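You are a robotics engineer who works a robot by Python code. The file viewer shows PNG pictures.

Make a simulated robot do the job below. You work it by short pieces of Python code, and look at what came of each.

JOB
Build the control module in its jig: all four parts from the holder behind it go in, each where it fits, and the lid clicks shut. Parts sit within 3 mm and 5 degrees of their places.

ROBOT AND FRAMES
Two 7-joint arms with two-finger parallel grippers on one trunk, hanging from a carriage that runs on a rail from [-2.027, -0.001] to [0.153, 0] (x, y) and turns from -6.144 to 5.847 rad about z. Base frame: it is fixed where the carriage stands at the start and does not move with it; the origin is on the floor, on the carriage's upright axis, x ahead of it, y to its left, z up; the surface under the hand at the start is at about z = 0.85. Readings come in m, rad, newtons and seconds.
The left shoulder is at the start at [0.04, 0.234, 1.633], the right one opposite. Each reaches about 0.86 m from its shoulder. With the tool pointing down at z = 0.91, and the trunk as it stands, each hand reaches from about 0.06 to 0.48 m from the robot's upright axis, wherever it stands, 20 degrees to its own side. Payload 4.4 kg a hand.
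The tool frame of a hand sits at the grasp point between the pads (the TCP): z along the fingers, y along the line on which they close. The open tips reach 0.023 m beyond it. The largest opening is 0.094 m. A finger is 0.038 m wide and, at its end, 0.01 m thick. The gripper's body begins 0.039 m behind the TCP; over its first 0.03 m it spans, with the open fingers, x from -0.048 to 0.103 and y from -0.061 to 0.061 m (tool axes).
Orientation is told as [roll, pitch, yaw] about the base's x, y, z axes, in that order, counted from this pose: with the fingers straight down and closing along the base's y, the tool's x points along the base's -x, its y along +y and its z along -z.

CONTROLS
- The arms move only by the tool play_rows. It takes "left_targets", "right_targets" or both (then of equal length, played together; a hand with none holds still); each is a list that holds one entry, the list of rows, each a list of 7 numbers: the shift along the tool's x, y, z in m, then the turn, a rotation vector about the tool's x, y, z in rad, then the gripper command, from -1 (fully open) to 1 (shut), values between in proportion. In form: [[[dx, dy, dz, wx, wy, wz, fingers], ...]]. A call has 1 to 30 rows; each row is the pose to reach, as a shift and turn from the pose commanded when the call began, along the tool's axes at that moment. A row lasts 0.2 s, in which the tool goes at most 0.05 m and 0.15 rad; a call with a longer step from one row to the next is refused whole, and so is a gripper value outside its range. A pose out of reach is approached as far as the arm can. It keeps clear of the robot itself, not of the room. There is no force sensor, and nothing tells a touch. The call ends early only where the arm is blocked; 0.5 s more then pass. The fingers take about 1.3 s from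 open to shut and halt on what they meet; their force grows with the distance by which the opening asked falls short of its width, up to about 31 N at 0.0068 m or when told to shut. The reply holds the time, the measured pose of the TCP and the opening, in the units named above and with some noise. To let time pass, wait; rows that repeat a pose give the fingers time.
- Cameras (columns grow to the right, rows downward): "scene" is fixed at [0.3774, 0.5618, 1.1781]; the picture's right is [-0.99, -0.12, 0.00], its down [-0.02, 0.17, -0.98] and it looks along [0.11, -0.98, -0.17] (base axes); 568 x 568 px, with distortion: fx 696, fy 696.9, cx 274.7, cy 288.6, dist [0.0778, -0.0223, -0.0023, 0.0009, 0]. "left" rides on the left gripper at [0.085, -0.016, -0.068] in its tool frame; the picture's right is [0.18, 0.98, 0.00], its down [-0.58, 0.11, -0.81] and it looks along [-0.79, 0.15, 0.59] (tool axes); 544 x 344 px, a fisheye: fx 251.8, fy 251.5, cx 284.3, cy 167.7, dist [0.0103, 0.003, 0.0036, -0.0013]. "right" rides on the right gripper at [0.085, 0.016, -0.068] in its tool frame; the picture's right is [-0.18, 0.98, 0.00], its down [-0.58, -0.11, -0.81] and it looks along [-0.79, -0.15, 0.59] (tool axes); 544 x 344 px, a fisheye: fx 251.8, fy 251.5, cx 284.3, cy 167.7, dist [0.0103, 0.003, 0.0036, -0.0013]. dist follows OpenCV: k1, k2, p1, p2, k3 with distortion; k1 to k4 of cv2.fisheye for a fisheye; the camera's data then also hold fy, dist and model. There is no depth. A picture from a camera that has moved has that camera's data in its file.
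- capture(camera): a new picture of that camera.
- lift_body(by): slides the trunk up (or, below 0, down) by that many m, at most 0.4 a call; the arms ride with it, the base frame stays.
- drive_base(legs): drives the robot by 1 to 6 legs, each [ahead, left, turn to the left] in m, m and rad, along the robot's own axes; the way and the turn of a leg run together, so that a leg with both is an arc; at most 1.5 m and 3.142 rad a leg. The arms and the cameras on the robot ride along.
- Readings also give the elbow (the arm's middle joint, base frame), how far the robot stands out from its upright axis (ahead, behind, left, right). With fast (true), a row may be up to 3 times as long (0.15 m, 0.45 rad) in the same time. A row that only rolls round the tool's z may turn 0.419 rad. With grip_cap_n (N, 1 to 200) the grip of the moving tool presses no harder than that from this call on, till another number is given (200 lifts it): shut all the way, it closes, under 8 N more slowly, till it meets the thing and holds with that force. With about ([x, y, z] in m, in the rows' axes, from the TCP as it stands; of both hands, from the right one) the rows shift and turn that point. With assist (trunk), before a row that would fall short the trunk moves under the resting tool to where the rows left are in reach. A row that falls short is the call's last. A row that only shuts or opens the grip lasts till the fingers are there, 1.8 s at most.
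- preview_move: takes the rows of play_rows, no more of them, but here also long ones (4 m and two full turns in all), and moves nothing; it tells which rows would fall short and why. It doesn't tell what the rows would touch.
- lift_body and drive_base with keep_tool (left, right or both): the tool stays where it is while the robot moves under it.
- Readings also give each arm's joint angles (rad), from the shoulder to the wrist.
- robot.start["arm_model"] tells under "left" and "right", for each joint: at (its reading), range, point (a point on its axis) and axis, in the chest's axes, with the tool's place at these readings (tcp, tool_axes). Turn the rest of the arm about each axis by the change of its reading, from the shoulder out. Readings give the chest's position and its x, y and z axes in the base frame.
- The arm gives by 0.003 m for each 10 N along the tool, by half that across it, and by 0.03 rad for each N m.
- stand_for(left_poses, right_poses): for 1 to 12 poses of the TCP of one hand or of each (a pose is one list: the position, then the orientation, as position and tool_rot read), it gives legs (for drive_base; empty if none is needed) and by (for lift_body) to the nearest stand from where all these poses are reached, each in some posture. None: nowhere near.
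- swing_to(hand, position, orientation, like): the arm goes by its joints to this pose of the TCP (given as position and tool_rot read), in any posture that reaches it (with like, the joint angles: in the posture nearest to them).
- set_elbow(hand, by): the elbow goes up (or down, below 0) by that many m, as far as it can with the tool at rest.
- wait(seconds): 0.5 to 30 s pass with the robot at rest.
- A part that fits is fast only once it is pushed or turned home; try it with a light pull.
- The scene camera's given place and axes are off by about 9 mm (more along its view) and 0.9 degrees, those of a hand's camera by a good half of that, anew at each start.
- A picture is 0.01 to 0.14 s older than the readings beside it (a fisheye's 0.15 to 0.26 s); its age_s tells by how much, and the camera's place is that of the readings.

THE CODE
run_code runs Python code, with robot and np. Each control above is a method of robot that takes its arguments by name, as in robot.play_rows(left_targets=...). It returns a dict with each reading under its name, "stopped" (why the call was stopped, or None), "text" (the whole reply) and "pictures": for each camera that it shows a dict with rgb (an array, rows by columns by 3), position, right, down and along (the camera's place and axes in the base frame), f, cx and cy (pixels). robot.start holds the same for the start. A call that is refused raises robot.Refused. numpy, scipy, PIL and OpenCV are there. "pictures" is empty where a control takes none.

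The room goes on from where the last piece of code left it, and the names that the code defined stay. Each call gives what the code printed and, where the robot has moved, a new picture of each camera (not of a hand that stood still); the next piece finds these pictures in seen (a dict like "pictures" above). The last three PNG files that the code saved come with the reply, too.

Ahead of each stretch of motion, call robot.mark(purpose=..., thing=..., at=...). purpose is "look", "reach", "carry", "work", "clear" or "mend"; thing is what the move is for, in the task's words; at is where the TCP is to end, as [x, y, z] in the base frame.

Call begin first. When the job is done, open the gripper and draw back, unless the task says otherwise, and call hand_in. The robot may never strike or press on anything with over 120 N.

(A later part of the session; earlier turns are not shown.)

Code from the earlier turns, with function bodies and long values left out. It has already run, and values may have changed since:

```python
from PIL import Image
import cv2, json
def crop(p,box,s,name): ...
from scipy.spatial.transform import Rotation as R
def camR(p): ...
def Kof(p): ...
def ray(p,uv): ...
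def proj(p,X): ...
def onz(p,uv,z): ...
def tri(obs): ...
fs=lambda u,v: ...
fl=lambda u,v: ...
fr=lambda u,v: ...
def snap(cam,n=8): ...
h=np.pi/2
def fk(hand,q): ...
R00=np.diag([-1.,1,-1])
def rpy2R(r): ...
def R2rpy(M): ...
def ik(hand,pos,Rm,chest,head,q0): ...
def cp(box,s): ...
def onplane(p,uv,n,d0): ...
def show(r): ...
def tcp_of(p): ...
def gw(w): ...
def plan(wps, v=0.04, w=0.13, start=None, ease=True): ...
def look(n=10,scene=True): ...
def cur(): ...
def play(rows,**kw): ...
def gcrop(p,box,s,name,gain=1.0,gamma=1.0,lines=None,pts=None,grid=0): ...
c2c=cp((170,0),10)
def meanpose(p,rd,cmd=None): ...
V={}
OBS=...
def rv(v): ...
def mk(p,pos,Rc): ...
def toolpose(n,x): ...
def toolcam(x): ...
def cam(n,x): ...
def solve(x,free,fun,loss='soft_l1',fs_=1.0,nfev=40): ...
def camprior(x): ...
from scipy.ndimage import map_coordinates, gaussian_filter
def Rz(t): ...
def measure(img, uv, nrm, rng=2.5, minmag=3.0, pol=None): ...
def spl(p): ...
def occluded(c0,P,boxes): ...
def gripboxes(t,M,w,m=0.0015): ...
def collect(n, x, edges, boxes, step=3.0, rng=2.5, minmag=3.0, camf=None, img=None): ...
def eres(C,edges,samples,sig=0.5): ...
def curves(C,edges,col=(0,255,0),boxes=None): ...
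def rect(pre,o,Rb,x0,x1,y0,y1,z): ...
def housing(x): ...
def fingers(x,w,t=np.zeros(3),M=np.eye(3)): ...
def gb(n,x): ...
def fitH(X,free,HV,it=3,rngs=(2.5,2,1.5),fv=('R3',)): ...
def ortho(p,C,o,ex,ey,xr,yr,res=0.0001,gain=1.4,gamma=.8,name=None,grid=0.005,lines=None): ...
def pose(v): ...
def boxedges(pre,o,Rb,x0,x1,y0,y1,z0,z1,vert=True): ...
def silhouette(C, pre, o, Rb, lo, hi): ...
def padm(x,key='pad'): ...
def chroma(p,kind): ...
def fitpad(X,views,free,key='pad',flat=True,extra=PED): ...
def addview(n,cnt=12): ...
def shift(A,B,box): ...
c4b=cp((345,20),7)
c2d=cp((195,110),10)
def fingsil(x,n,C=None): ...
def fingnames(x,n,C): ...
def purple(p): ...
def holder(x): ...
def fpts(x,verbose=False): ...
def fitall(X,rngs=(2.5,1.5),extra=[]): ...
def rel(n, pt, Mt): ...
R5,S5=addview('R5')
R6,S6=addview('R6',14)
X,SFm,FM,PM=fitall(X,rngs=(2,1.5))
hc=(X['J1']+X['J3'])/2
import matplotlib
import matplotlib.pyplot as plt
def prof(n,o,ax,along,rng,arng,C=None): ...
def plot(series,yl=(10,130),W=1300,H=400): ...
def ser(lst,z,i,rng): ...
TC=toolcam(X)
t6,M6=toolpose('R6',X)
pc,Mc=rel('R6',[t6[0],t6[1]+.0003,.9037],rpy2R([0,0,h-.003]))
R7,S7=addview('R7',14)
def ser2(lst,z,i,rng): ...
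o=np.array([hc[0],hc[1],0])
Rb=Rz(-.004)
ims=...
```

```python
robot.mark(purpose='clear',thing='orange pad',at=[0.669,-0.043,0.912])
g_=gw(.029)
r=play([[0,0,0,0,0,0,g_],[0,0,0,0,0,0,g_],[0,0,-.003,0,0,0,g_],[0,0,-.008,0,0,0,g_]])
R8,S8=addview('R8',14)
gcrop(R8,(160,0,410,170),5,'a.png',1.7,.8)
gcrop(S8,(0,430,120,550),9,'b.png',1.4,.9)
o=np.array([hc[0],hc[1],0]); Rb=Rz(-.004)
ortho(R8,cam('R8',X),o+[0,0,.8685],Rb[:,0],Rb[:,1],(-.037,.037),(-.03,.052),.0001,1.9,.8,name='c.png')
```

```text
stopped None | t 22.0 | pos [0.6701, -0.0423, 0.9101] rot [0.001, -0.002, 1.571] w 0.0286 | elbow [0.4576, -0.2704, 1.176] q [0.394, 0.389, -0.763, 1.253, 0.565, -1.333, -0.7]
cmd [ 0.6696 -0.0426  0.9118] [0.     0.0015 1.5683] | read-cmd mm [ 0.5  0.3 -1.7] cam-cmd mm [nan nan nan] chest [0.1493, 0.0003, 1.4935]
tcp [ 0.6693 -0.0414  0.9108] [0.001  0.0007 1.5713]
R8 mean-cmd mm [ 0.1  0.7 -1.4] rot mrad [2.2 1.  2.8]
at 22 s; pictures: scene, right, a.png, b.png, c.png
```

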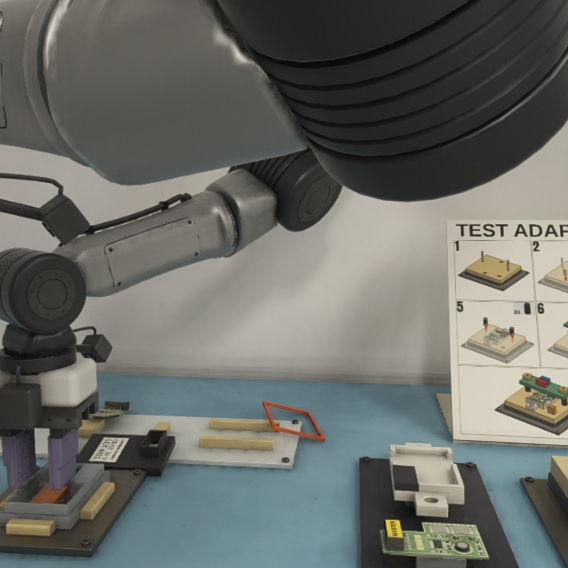

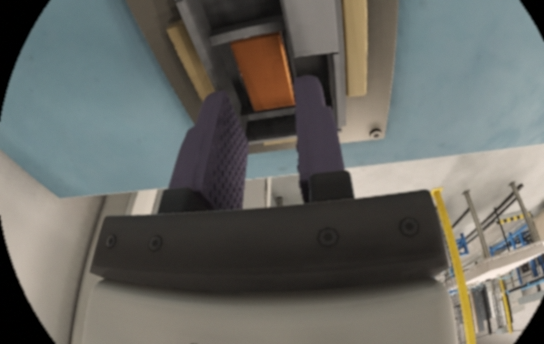

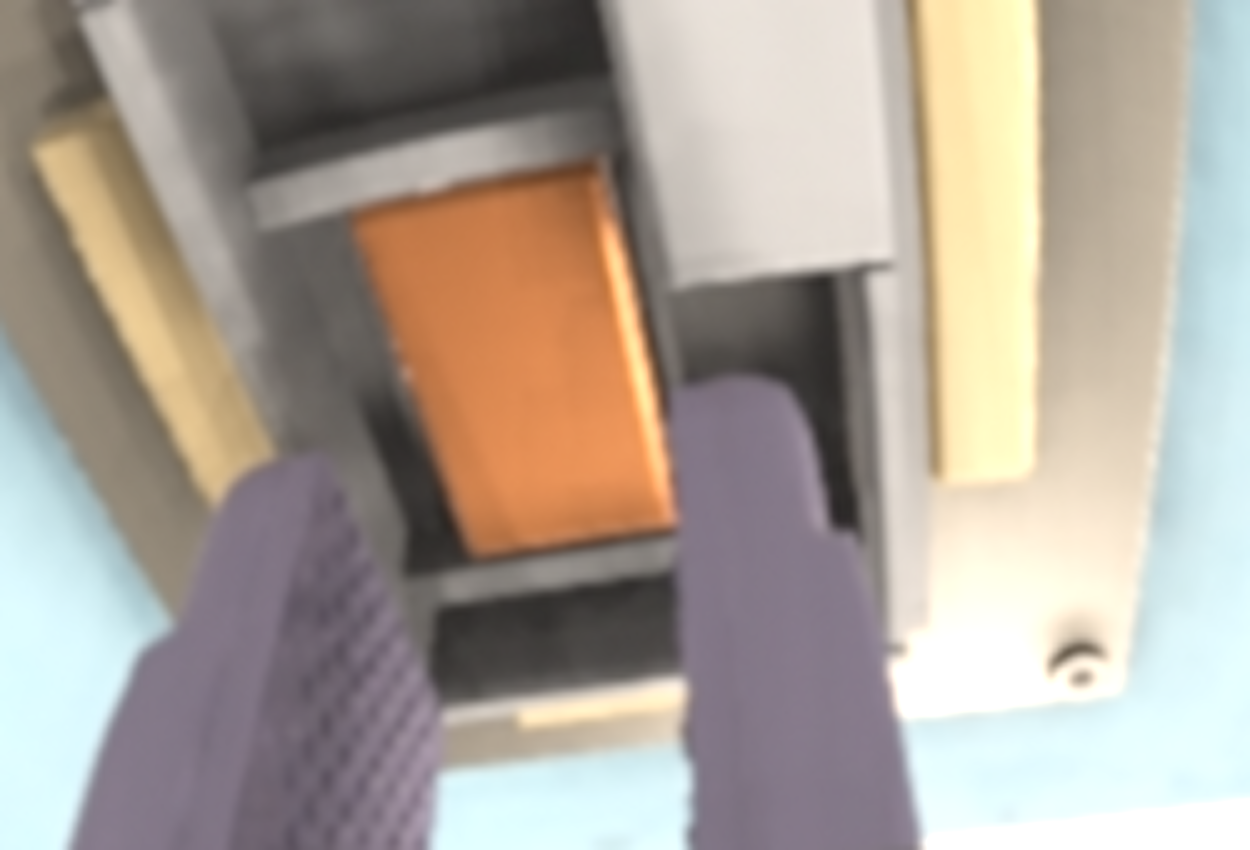

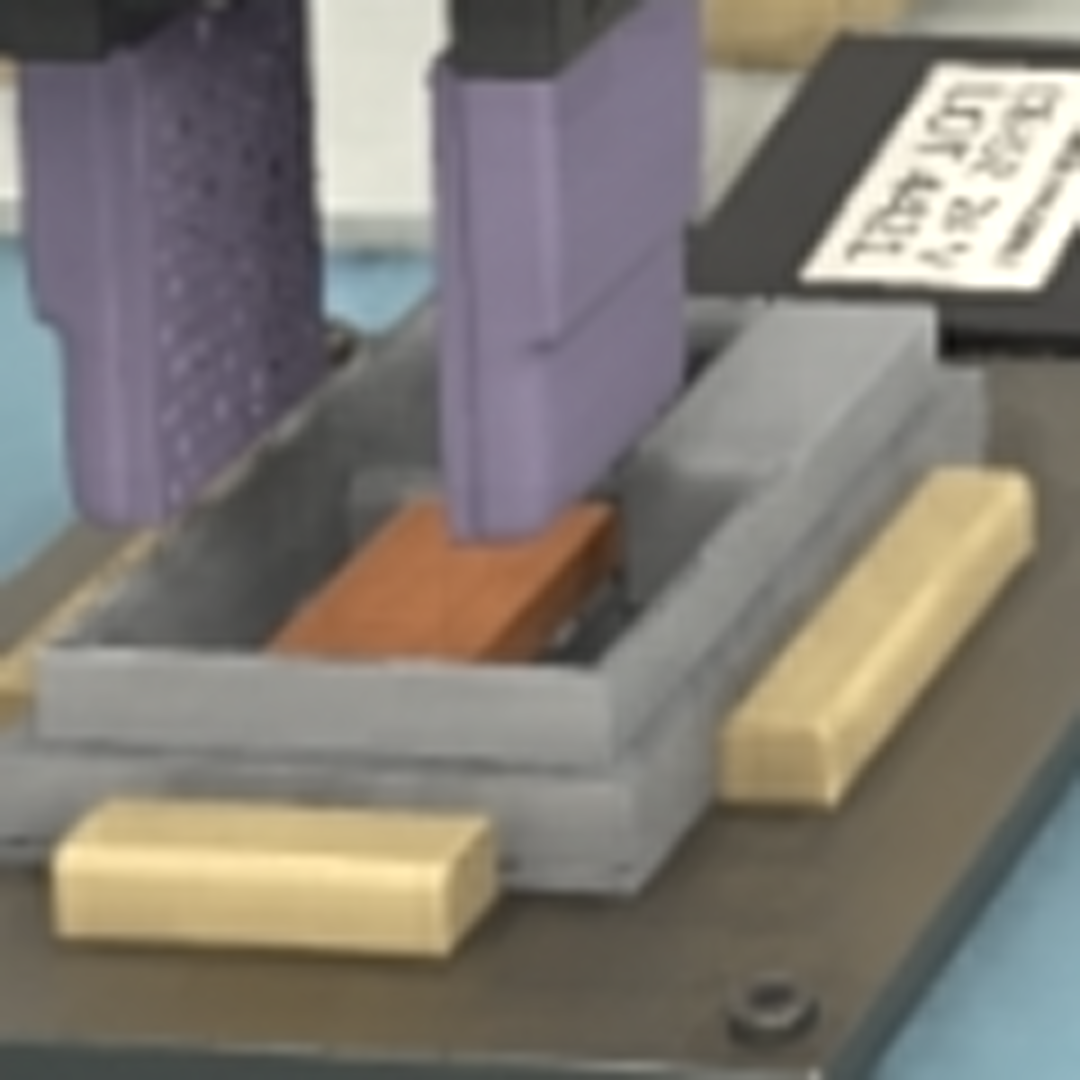

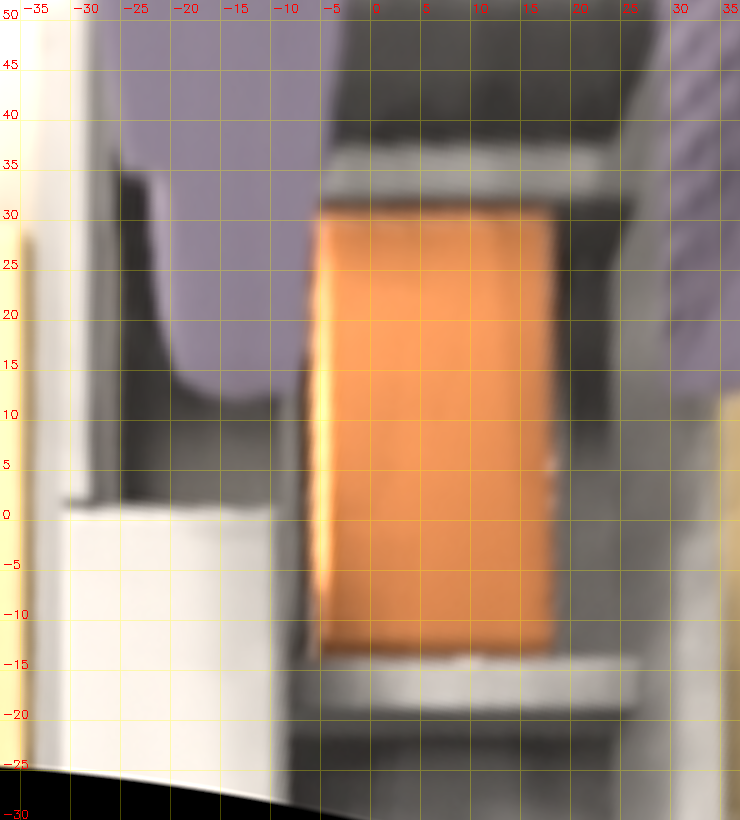

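```python
X.update(hx=hc[0],hy=hc[1],hyaw=-.004,zr=.8803,zs=.8708,zb=.8695,zf=.8615,zp=.8586,wx=.030,wy=.045,ix=.0268,iy=.042,bx=.034,by=.0495,kx=-.010,ky=-.0045,r1a=-.0192,r1b=-.0142,r2a=.032,r2b=.037,pox=0.,poy=0.,px=.0645,py=.0798)
X['pad2']=np.array([hc[0]+.006,hc[1]+.009,.8688,0,0,0.])
Xt=dict(X); Xt['padt']=.007
E,B=housing(X)
for rng in(2.5,1.5):
    Ep,Bp=padm(Xt,'pad2'); SMp={}
    for n in('R8','SR8'):
        N=[k for k in silhouette(cam(n,Xt),'p',*Bp[0]) if k[1]=='T']; SMp[n]=collect(n,Xt,{k:Ep[k] for k in N},Bp+B+gripboxes(*toolpose('R8',X),.0286),rng=rng,step=2,img=chroma(V[n],'r'))
    s_=collect('SR8',Xt,{'pT-x':Ep['pT-x']},B,rng=rng,step=2); s2=collect('R8',Xt,{'pB-x':Ep['pB-x']},gripboxes(*toolpose('R8',X),.0286),rng=rng,step=2,img=chroma(R8,'r'))
    Xt=solve(Xt,['pad2'],lambda x:np.concatenate([eres(cam(n,x),padm(x,'pad2')[0],SMp[n]) for n in SMp]+[eres(cam('S',x),padm(x,'pad2')[0],s_),eres(cam('R8',x),padm(x,'pad2')[0],s2)]))
print(Xt['pad2']-[hc[0],hc[1],0,0,0,0],Xt['_sd'])
Ep,Bp=padm(Xt,'pad2')
gcrop(S8,(15,465,85,520),18,'a.png',1.6,.9,curves(cam('S',X),Ep,boxes=Bp+B)+curves(cam('S',X),E,(0,200,255),B))
# board frame from its points
names=['q1','q2','q3','q4','q5','k1','k2','k3','k4','cap','chip']; Q={k:X[k] for k in names}
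Pq=np.array([Q[k] for k in('q1','q2','q3','q4','q5')]); cq=Pq.mean(0); nq=np.linalg.svd(Pq-cq)[2][2]; nq*=np.sign(nq[2])
ex=Q['q2']-Q['q1']; ex-=nq*(ex@nq); ex/=np.linalg.norm(ex); Rq=np.c_[ex,np.cross(nq,ex),nq]
print(nq,np.degrees(np.arccos(nq[2])))
for k in names: print(k,(Rq.T@(Q[k]-Q['q2'])*1000).round(1))
gcrop(R5,(350,90,505,205),8,'b.png',1.3,.9)
```

```text
[0.0063 0.0083 0.8696 0.0096 0.0004 0.0047] {'pad2': array([ 0.1618,  0.7174,  0.3226, 31.9605, 17.7424, 13.075 ])}
[ 0.0381 -0.26    0.9649] 15.233736926940347
q1 [-54.3  -0.   -0.6]
q2 [0. 0. 0.]
q3 [-53.5 -43.9   0.6]
q4 [-36.6 -45.2   0.3]
q5 [-34.3 -82.3  -0.6]
k1 [-32.5 -66.6  10.8]
k2 [ -1.6 -67.1  11.4]
k3 [ -1.4 -79.3  11.8]
k4 [-32.2 -78.7  11.6]
cap [-12.8 -17.8   3.9]
chip [-16.2 -36.9   1.3]
at 22 s; pictures: a.png, b.png
```

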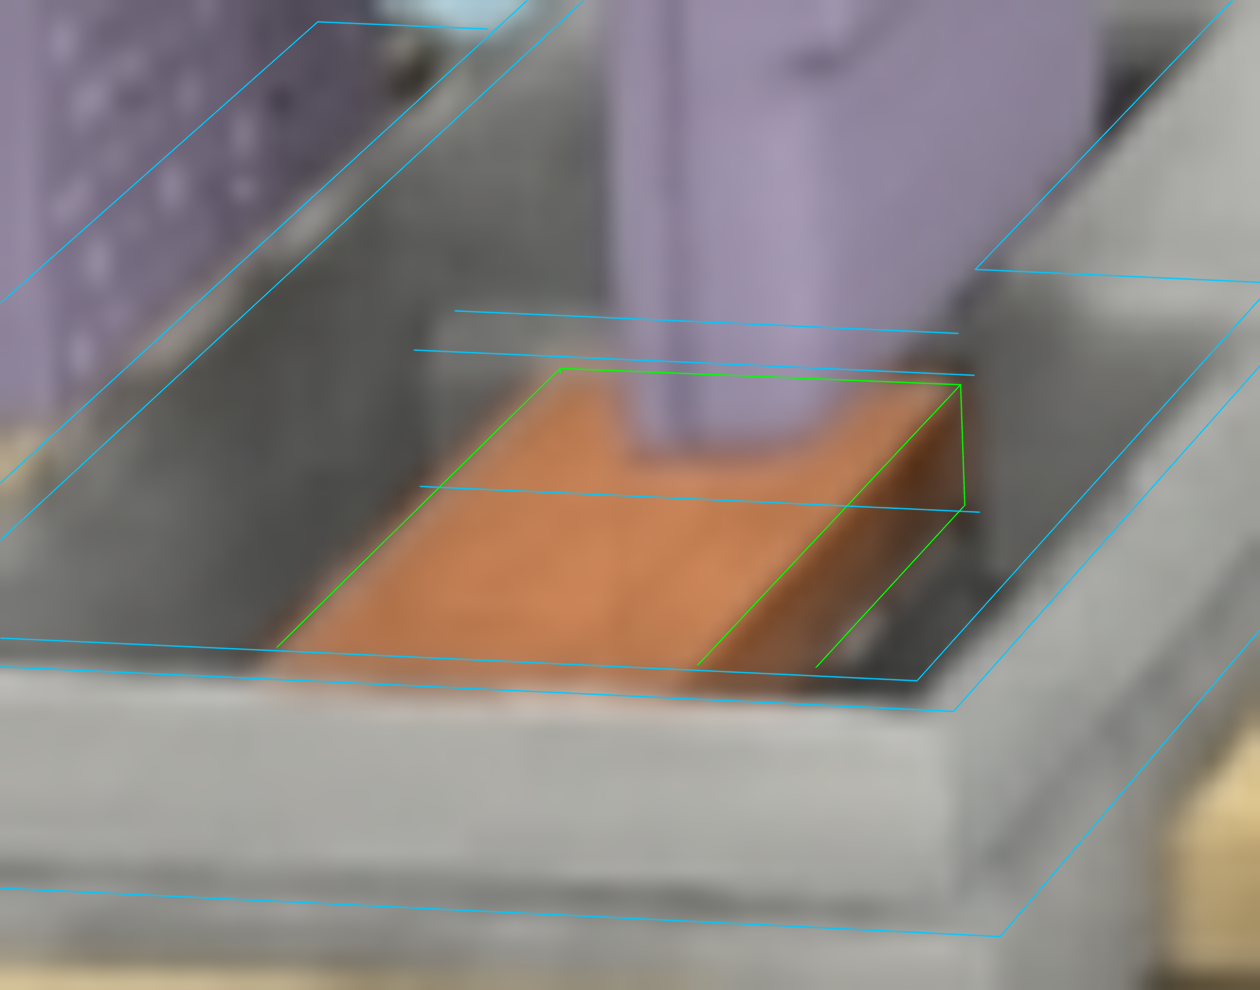

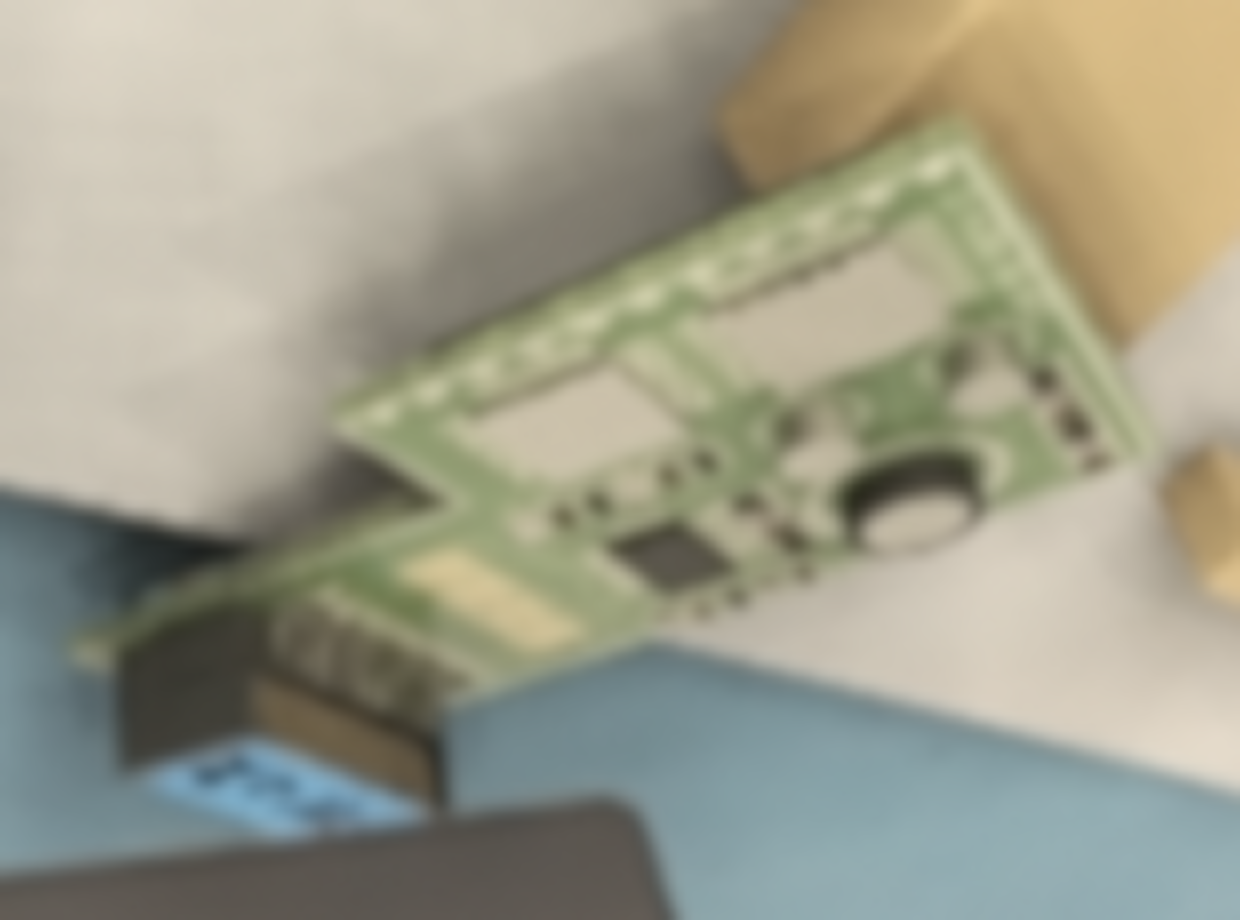

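```python
kc=np.mean([Q[k] for k in('k1','k2','k3','k4')],0)
ey=(Q['q2']-Q['k3']); 
Mq=Rq@R00
def tcp_for(top,n,depth): return top+n*(0.023-depth)
g=tcp_for(kc,nq,.0055); pre=g+nq*.028; print(kc,g,pre,R2rpy(Mq))
robot.mark(purpose='reach',thing='circuit board',at=[float(v) for v in g])
p0,M0=cur()
rows=plan([(p0+[0,-.005,.015],rpy2R([0,0,h-.1]),gw(.028),.02),(pre+[0,.03,.018],R.from_rotvec([0,0,.12]).as_matrix()@Mq,gw(.026)),(pre,Mq,gw(.026),.025)],w=.14); print(len(rows))
print(robot.preview_move(right_targets=[rows])['text'])
r=play(rows)
R9,S9=addview('R9',14)
gcrop(R9,(190,0,440,160),5.4,'a.png',1.3,.9)
gcrop(S9,(55,360,175,450),10,'b.png',1.4,.9)
```

```text
[ 0.6988 -0.3347  0.869 ] [ 0.6995 -0.3393  0.8859] [ 0.7005 -0.3465  0.9129] [ 0.2378  0.1201 -0.3135]
16
every row is in reach
stopped None | t 25.6 | pos [0.7008, -0.3472, 0.9116] rot [0.24, 0.122, -0.312] w 0.0274 | elbow [0.4015, -0.3797, 1.1904] q [0.126, 0.592, 0.023, 1.042, 0.89, -1.312, 0.279]
cmd [ 0.7005 -0.3465  0.9129] [ 0.2378  0.1201 -0.3135] | read-cmd mm [ 0.3 -0.7 -1.3] cam-cmd mm [nan nan nan] chest [0.1492, 0.0003, 1.4935]
tcp [ 0.6996 -0.3472  0.9126] [ 0.2378  0.123  -0.3122]
R9 mean-cmd mm [-0.3 -0.7 -0.8] rot mrad [1.8 2.  1.2]
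at 26 s; pictures: scene, right, a.png, b.png
```

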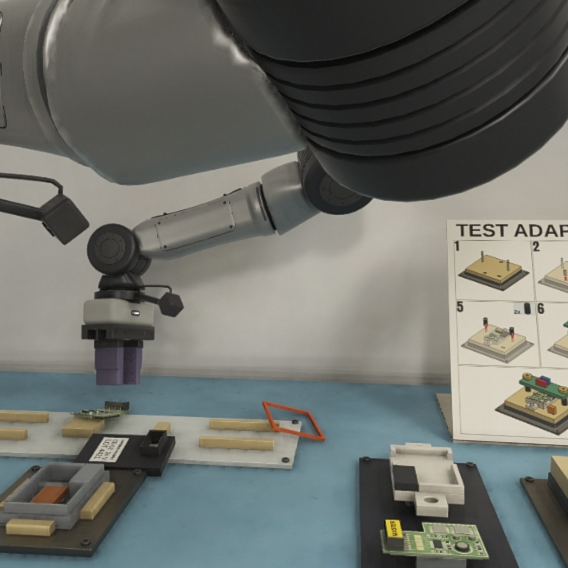

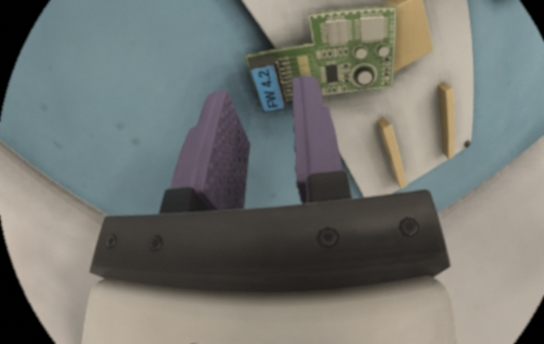

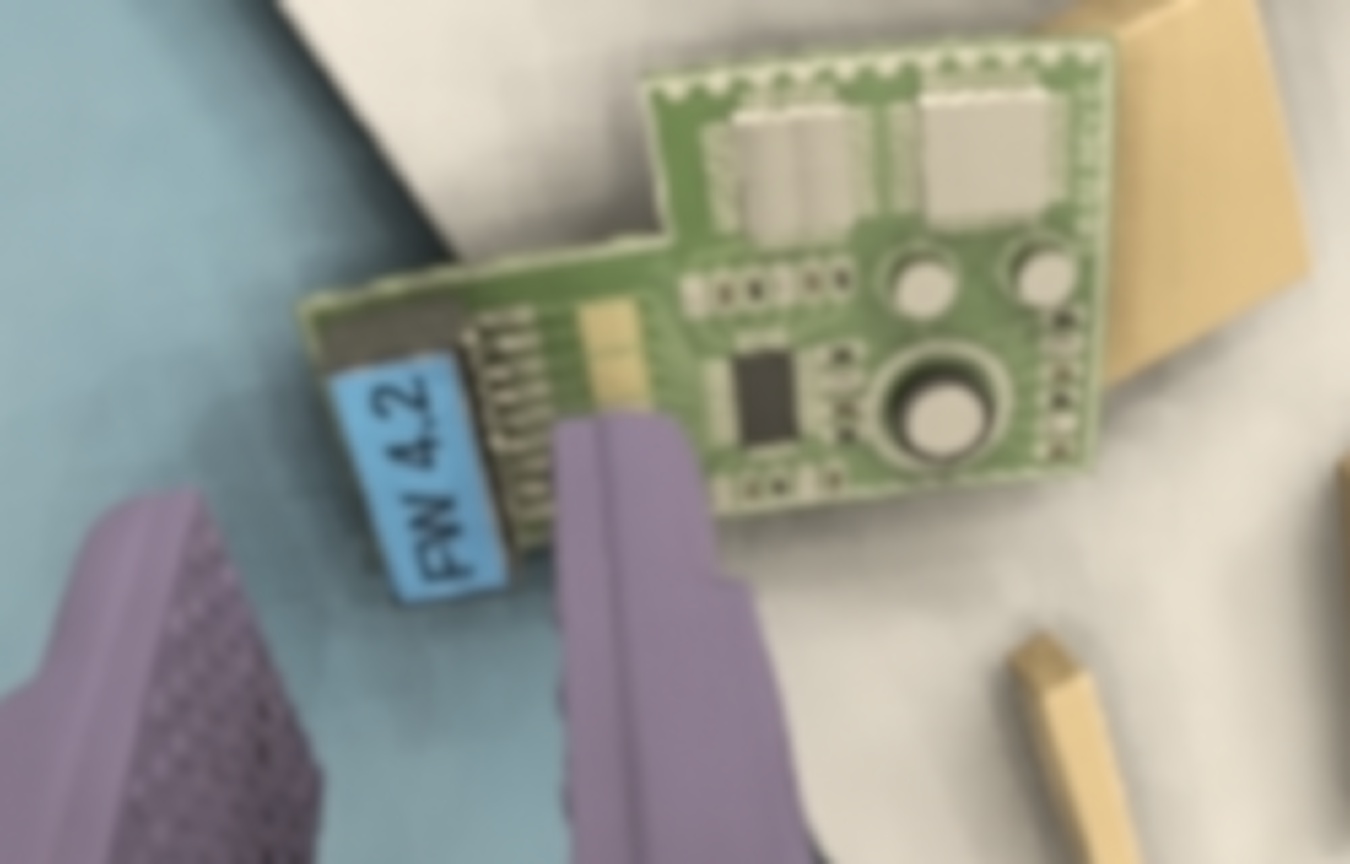

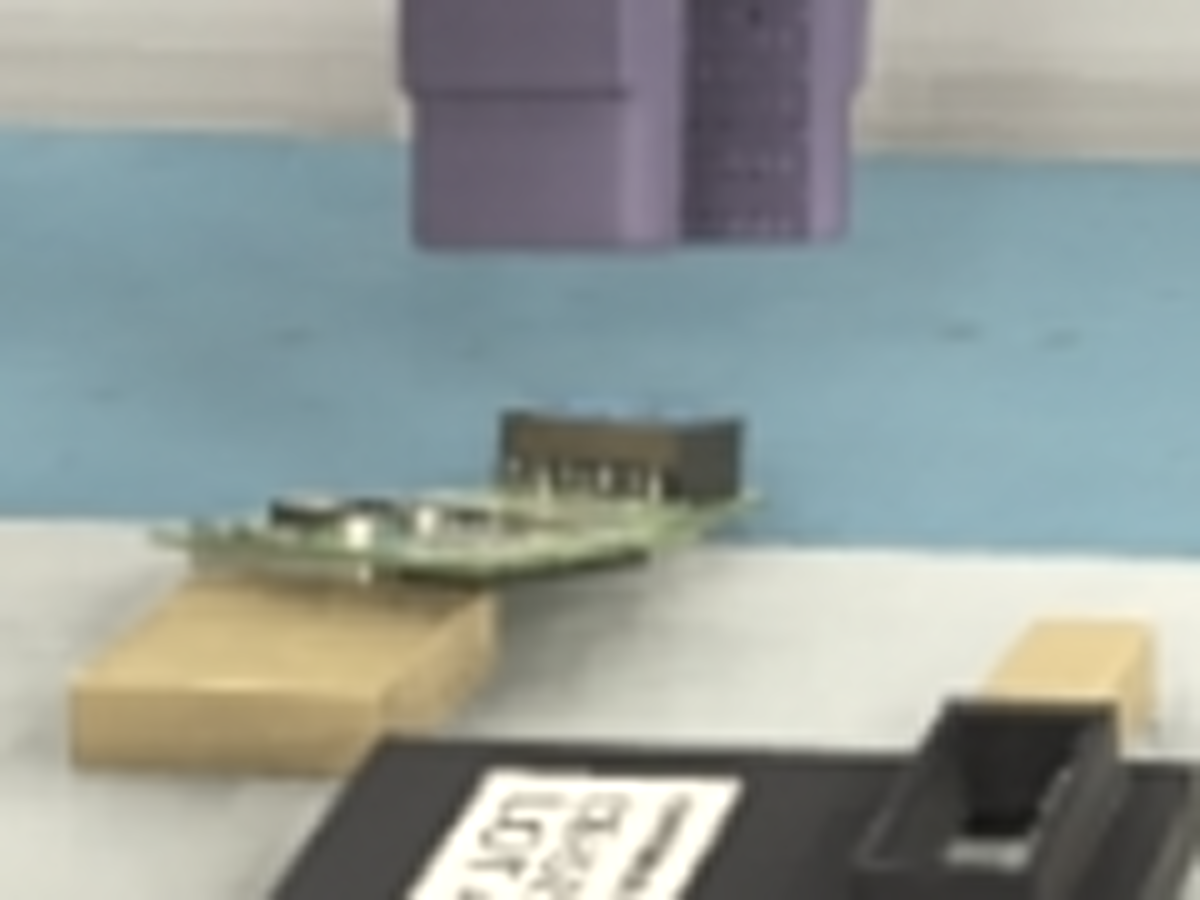

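```python
c9=cp((190,0),5.4); c5=cp((350,90),8)
for k,uv in dict(q1=(1118,38),q2=(1100,468),q3=(638,82),q4=(668,243),q5=(294,308),k4=(328,378),k1=(445,350),k2=(508,585),k3=(402,605),cap=(945,420),chip=(767,398)).items(): OBS[k].append(('R9',c9(*uv)))
for k,uv in dict(q2=(1168,450),q3=(328,425),q4=(450,505),q5=(65,655),k1=(243,738),cap=(915,520),chip=(672,558)).items(): OBS[k].append(('R5',c5(*uv)))
OBS['sc1']=[('R9',c9(922,288)),('R4',c4b(597,668)),('R2',c2c(537,957)),('R5',c5(820,460))]
OBS['sc2']=[('R9',c9(1045,277)),('R4',c4b(722,610)),('R2',c2c(627,1003)),('R5',c5(990,392))]
for k in('sc1','sc2'): X[k]=tri([(cam(n,X),uv) for n,uv in OBS[k]])[0]
OBS['H3'].append(('R9',(467.3,144.2))); OBS['H3'].append(('R5',(517.7,188.0))); OBS['H2'].append(('R5',(18.0,90.0)))
OBS['q1']=[o for o in OBS['q1'] if o[0]!='R4']
SFV=['R0','R1','R2','R3','R4','R6','R9']
X,SFm,FM,PM=fitall(X,rngs=(2,)); fpts(X,True)
for k in ['he','sc','dR3','dR4','dR5','dR6','dR9','J1','J3','B0']: print(k,np.round(X[k]*1000,2),X['_sd'][k].round(1))
X.update(bw=.0263,bl=.041,nx=-.0095,ny=-.0035,cx0=-.0055,cx1=.0247,cy0=-.038,cy1=-.026,ch=.0115)
def bpts(x):
    bw,bl,nx,ny,ch=x['bw'],x['bl'],x['nx'],x['ny'],x['ch']
    return dict(q1=(-bw,bl,0),q2=(bw,bl,0),q3=(-bw,ny,0),q4=(nx,ny,0),q5=(nx,-bl,0),q6=(bw,-bl,0),k1=(x['cx0'],x['cy1'],ch),k2=(x['cx1'],x['cy1'],ch),k3=(x['cx1'],x['cy0'],ch),k4=(x['cx0'],x['cy0'],ch),cap=x['bcap'],chip=x['bchip'],sc1=x['bsc1'],sc2=x['bsc2'])
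cen=Q['q2']+Rq@[-.0263,-.041,0]
for k in('cap','chip','sc1','sc2'): X['b'+k]=Rq.T@(X[k]-cen)
X['pcb']=np.r_[cen,.26,.04,-.33]
def board(x,key='pcb'):
    o,Rb=pose(x[key]); P={k:o+Rb@np.array(v) for k,v in bpts(x).items()}; dn=-Rb[:,2]*.0016
    E={'+y':(P['q1'],P['q2']),'+x':(P['q2'],P['q6']),'-y':(P['q6'],P['q5']),'nx':(P['q5'],P['q4']),'ny':(P['q4'],P['q3']),'-x':(P['q3'],P['q1']),
       'k+y':(P['k1'],P['k2']),'k+x':(P['k2'],P['k3']),'k-y':(P['k3'],P['k4']),'k-x':(P['k4'],P['k1'])}
    B=[(o,Rb,[x['cx0'],x['cy0'],0],[x['cx1'],x['cy1'],x['ch']])]
    return E,B,P
def fb_(x):
    _,_,P=board(x); r=[]
    for k in P:
        if k in OBS: r+=[(proj(cam(n,x),P[k])[0]-uv)/(.5 if n!='R2' else .7) for n,uv in OBS[k]]
    return np.concatenate(r)
BP='bw bl nx ny cx0 cx1 cy0 cy1 ch bcap bchip bsc1 bsc2'.split()
X=solve(X,['pcb']+BP,fb_)
for k in['pcb']+BP: print(k,np.round(X[k]*1000,2),X['_sd'][k].round(1))
E,B,P=board(X)
gcrop(R9,(235,0,410,125),7.5,'a.png',1.3,.9,curves(cam('R9',X),E,boxes=B))
gcrop(S9,(60,390,145,435),15,'b.png',1.3,.9,curves(cam('S',X),E,boxes=B))
o,Rb=pose(X['pcb']); ortho(R9,cam('R9',X),o,Rb[:,1],-Rb[:,0],(-.047,.047),(-.032,.032),.00007,1.2,1,name='c.png')
```

```text
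R0 rms 0.47
R1 rms 0.44
R2 rms 0.71
R3 rms 0.36
S rms 0.36
R4 rms 0.39
R5 rms 0.42
R6 rms 0.41
R9 rms 19.02
he [-8.51  6.12  1.14  2.46  0.76  5.75] [0.3 0.2 0.4 1.5 1.5 1.2]
sc [ 0.83 -1.94 -1.44 12.12  2.68 -1.48] [1.1 1.  1.7 1.9 1.3 1.2]
dR3 [ 0.69 -0.41 -0.2  -0.29  0.74  0.58] [0.3 0.4 0.4 1.  1.1 1. ]
dR4 [-0.6   0.16 -0.45  0.28  0.37  0.73] [0.3 0.3 0.3 1.  0.9 1. ]
dR5 [-0.25 -0.08  0.2  -0.06  0.01 -0.45] [0.4 0.3 0.4 1.  0.9 1. ]
dR6 [ 0.3  -0.77  0.56 -0.03 -0.4  -0.14] [0.4 0.4 0.4 1.  1.  1. ]
dR9 [-0.75  1.73  0.95  0.18 -0.11 -0.59] [0.4 0.5 0.4 1.  1.  1.1]
J1 [606.44  11.74 861.12] [0.5 0.6 0.6]
J3 [ 719.94 -132.58  860.31] [0.6 0.7 0.7]
B0 [ 633.52 -105.53  879.61] [0.4 0.5 0.7]
pcb [ 700.82 -300.14  865.64  238.32   -4.64 -318.36] [0.2 0.2 0.2 8.3 7.8 4.8]
bw 25.43 [0.2]
bl 41.94 [0.2]
nx -8.99 [0.4]
ny -4.32 [0.3]
cx0 -5.77 [0.4]
cx1 23.27 [0.5]
cy0 -38.21 [0.3]
cy1 -26.48 [0.3]
ch 10.86 [0.4]
bcap [15.31 22.76  2.56] [0.5 0.3 0.5]
bchip [11.02  3.83  0.46] [0.5 0.3 0.4]
bsc1 [-0.84 20.84  2.73] [0.5 0.3 0.5]
bsc2 [-0.88 33.8   2.77] [0.5 0.3 0.4]
at 26 s; pictures: a.png, b.png, c.png
```

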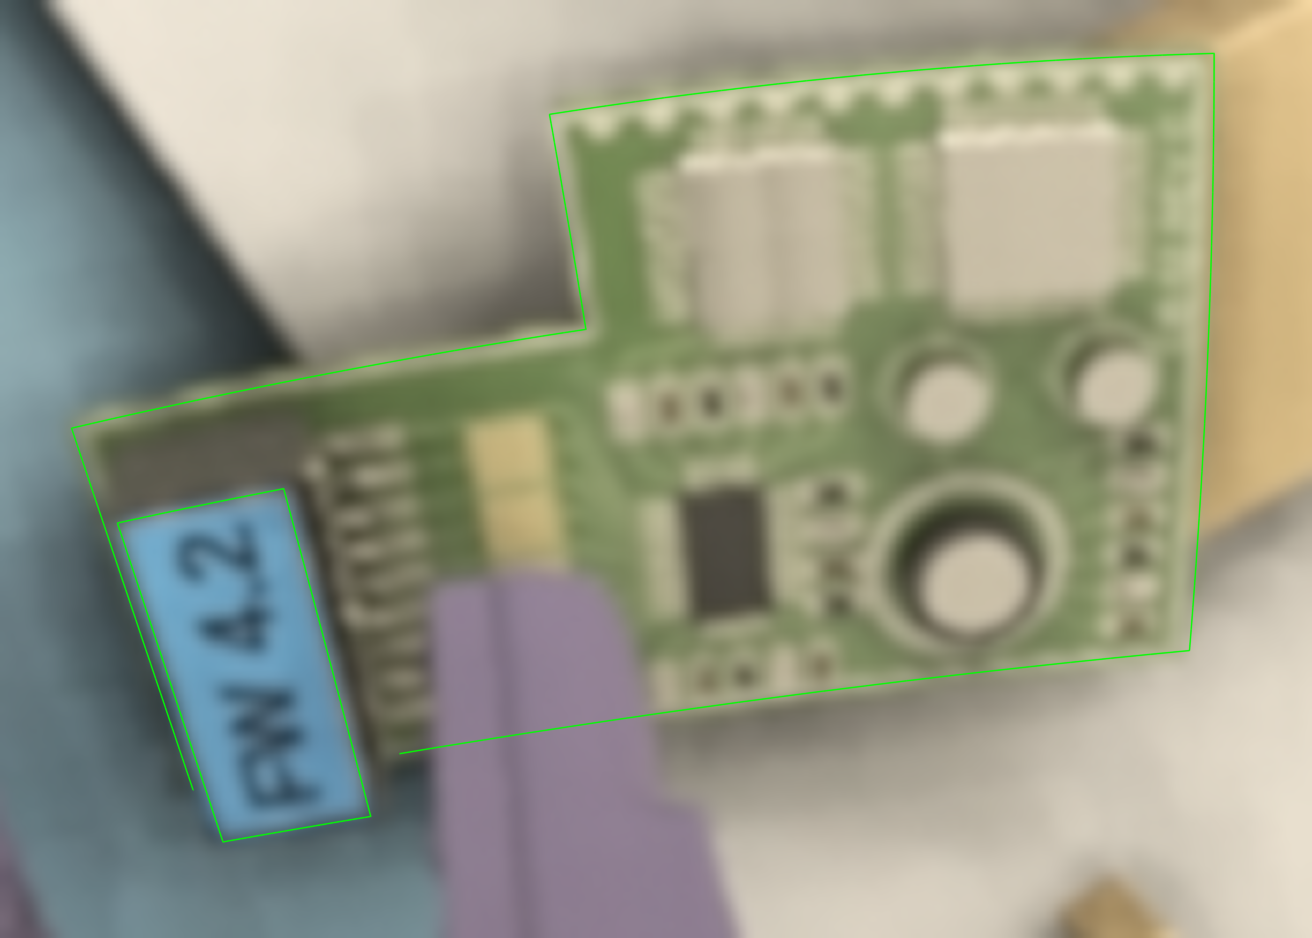

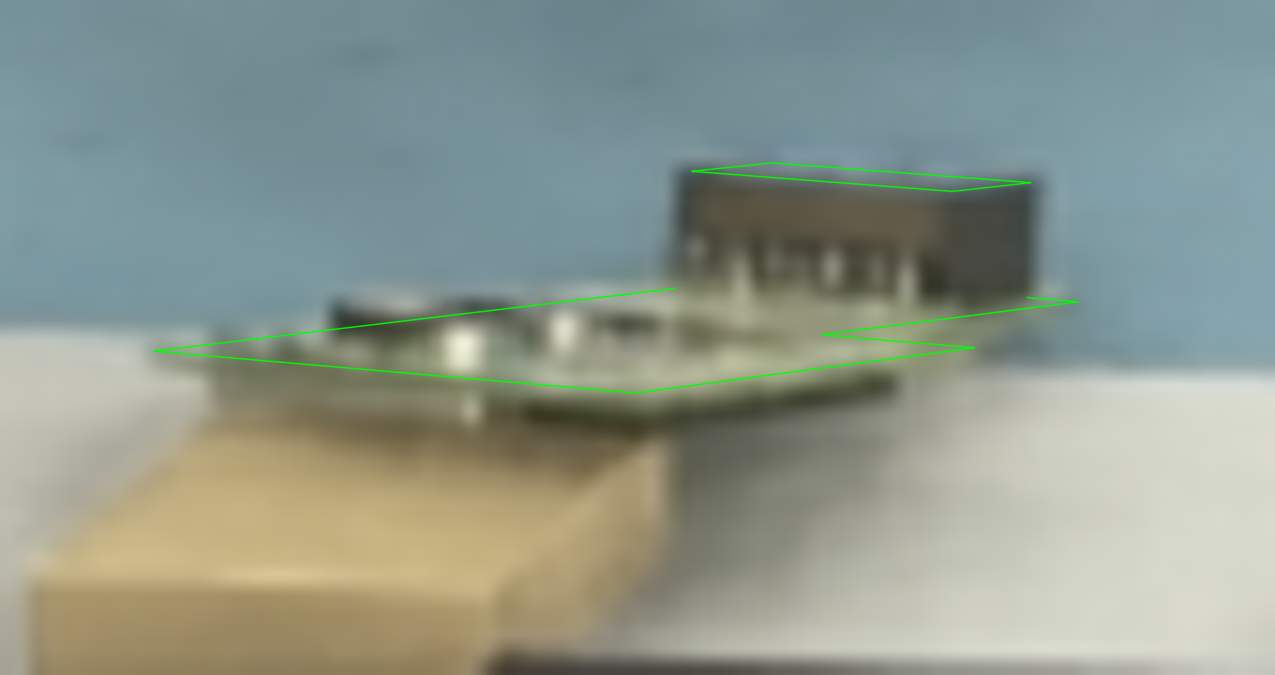

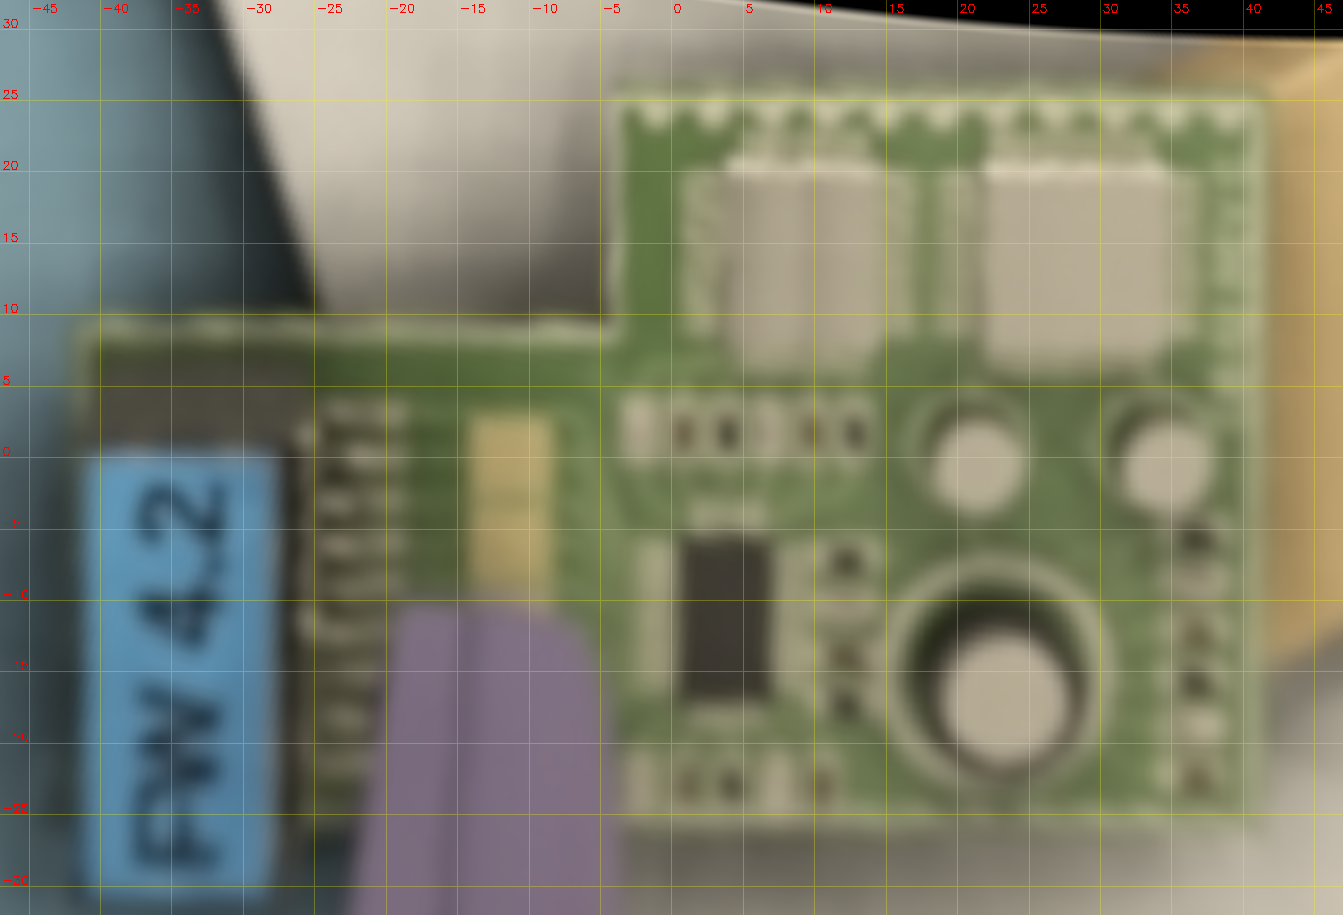

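```python
OBS['H3']=[o for o in OBS['H3'] if o[0]!='R9']; OBS['H4']=[('R9',(467.3,144.2)),('R2',c2d(829,593))]; X['H4']=tri([(cam(n,X),uv) for n,uv in OBS['H4']])[0]
X,SFm,FM,PM=fitall(X,rngs=(2,)); fpts(X,True)
for k in ['he','sc','dR3','dR4','dR5','dR6','dR9','J1','J3','B0','H3','H4']: print(k,np.round(X[k]*1000,2),X['_sd'][k].round(1))
X=solve(X,['pcb']+BP,fb_)
for k in['pcb']+BP: print(k,np.round(X[k]*1000,2),X['_sd'][k].round(1))
print(np.round(fb_(X)*.5,1))
o,Rb=pose(X['pcb']); t9,M9=toolpose('R9',X)
kc=o+Rb@[(X['cx0']+X['cx1'])/2,(X['cy0']+X['cy1'])/2,X['ch']]
print('connector top in tool',M9.T@(kc-t9),'rot',R.from_matrix(M9.T@Rb@R00).as_rotvec())
print('board corners z',[(o+Rb@np.array(v)).round(4) for v in[(X['bw'],-X['bl'],0),(X['nx'],-X['bl'],0)]])
```

```text
R0 rms 0.47
R1 rms 0.44
R2 rms 0.48
R3 rms 0.37
S rms 0.36
R4 rms 0.33
R5 rms 0.34
R6 rms 0.38
R9 rms 0.35
he [-8.6   6.34  1.26  3.04 -0.92  4.99] [0.3 0.2 0.4 1.5 1.5 1.2]
sc [ 0.6  -1.56 -0.55 11.02  2.51 -2.06] [1.1 1.  1.7 1.8 1.3 1.1]
dR3 [ 0.79 -0.49 -0.33 -0.3   0.78  0.67] [0.4 0.4 0.4 1.  1.1 1.1]
dR4 [-0.53 -0.   -0.64  0.21  0.16  0.57] [0.3 0.3 0.3 1.  0.9 0.9]
dR5 [-0.19 -0.25 -0.05 -0.06  0.3  -0.75] [0.4 0.3 0.3 1.  1.  1. ]
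dR6 [ 0.48 -0.91  0.55 -0.15 -0.46 -0.03] [0.4 0.5 0.4 1.  1.1 1. ]
dR9 [-0.47  1.33  0.48  0.17  0.    0.12] [0.4 0.5 0.4 1.  1.  1. ]
J1 [606.63  11.58 860.76] [0.5 0.6 0.6]
J3 [ 720.16 -132.77  859.8 ] [0.6 0.7 0.7]
B0 [ 633.6  -105.6   879.27] [0.4 0.5 0.7]
H3 [ 875.15 -312.77  856.45] [3.2 1.2 1.6]
H4 [ 874.73 -189.4   857.41] [2.7 1.2 1.8]
pcb [ 701.04 -300.52  864.95  237.69   -4.48 -318.43] [0.2 0.2 0.2 8.3 7.8 4.8]
bw 25.43 [0.2]
bl 41.97 [0.2]
nx -8.98 [0.4]
ny -4.31 [0.3]
cx0 -5.77 [0.4]
cx1 23.27 [0.5]
cy0 -38.21 [0.3]
cy1 -26.48 [0.3]
ch 10.89 [0.4]
bcap [15.32 22.78  2.56] [0.5 0.3 0.5]
bchip [11.02  3.84  0.46] [0.5 0.3 0.4]
bsc1 [-0.84 20.88  2.76] [0.5 0.3 0.5]
bsc2 [-0.87 33.85  2.8 ] [0.5 0.3 0.5]
[-0.   0.7 -0.2  0.   0.9 -0.9  0.4  0.7  0.  -0.2 -0.2  0.  -0.4  0.1 -0.6  0.  -0.8 -0.   0.  -0.   0.1  0.1  0.9 -0.1 -0.1  0.4 -0.7 -1.2  0.6 -0.1 -0.4
  0.2  0.5  0.1 -0.  -0.1  0.3  0.1 -0.2 -0.  -0.7  0.8  0.4  0.1  0.3  0.2  0.9  0.2 -0.2  0.5 -0.1 -0.4  0.9  0.   0.2  0.4 -0.4 -0.3  0.4 -0.1  0.2  0.1
 -0.4 -1.1 -0.   0.1 -1.   0.2 -0.2 -0.4 -0.  -0.3 -0.1  0.2  0.1  0.1 -0.2  0.2  0.3 -0.  -0.1  0.1 -0.  -0.1 -0.2  0.   0.6  0.2 -0.1  0.2 -0.2 -0.3 -0.4
 -0.3  0.5  0.2  0.1 -0.2 -0.3 -0.3 -0.6  0. ]
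connector top in tool [-0.0019 -0.0013  0.0461] rot [ 0.0117 -0.0512 -0.0137]
board corners z [array([ 0.7121, -0.347 ,  0.8537]), array([ 0.6794, -0.3365,  0.8561])]
at 26 s; pictures: none, as the robot has not moved
```

```python
X['pcb'][4]=-.002
o,Rb=pose(X['pcb']); nq=Rb[:,2]; kc=o+Rb@[(X['cx0']+X['cx1'])/2,(X['cy0']+X['cy1'])/2,X['ch']]
g=tcp_for(kc,nq,.0055); pc,Mc=rel('R9',g,Rb@R00); print(g,pc,R2rpy(Mc))
rows=plan([(pc+nq*.011,Mc,gw(.022),.011),(pc,Mc,gw(.020),.006)])
rows+=[rows[-1][:6]+[gw(.020)],rows[-1][:6]+[1.0]]
r=play(rows,grip_cap_n=25)
R10,S10=addview('R10',14)
E,B,P=board(X)
gcrop(R10,(225,10,445,170),6,'a.png',1.3,.9,curves(cam('R10',X),E,boxes=B))
gcrop(S10,(60,380,145,435),15,'b.png',1.3,.9,curves(cam('S',X),E,boxes=B))
```

```text
[ 0.6992 -0.3397  0.8847] [ 0.7    -0.3404  0.885 ] [ 0.2256  0.0694 -0.3117]
stopped None | t 28.0 | pos [0.7002, -0.3409, 0.8832] rot [0.224, 0.069, -0.313] w 0.0131 | elbow [0.405, -0.3663, 1.182] q [0.14, 0.553, 0.0, 0.972, 0.841, -1.204, 0.25]
cmd [ 0.7    -0.3404  0.885 ] [ 0.2256  0.0694 -0.3117] | read-cmd mm [ 0.2 -0.5 -1.8] cam-cmd mm [nan nan nan] chest [0.1493, 0.0003, 1.4935]
tcp [ 0.7003 -0.3404  0.8847] [ 0.2249  0.0689 -0.3122]
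R10 mean-cmd mm [ 0.3 -0.3 -1.1] rot mrad [-1.2 -0.1 -0.8]
at 28 s; pictures: scene, right, a.png, b.png
```

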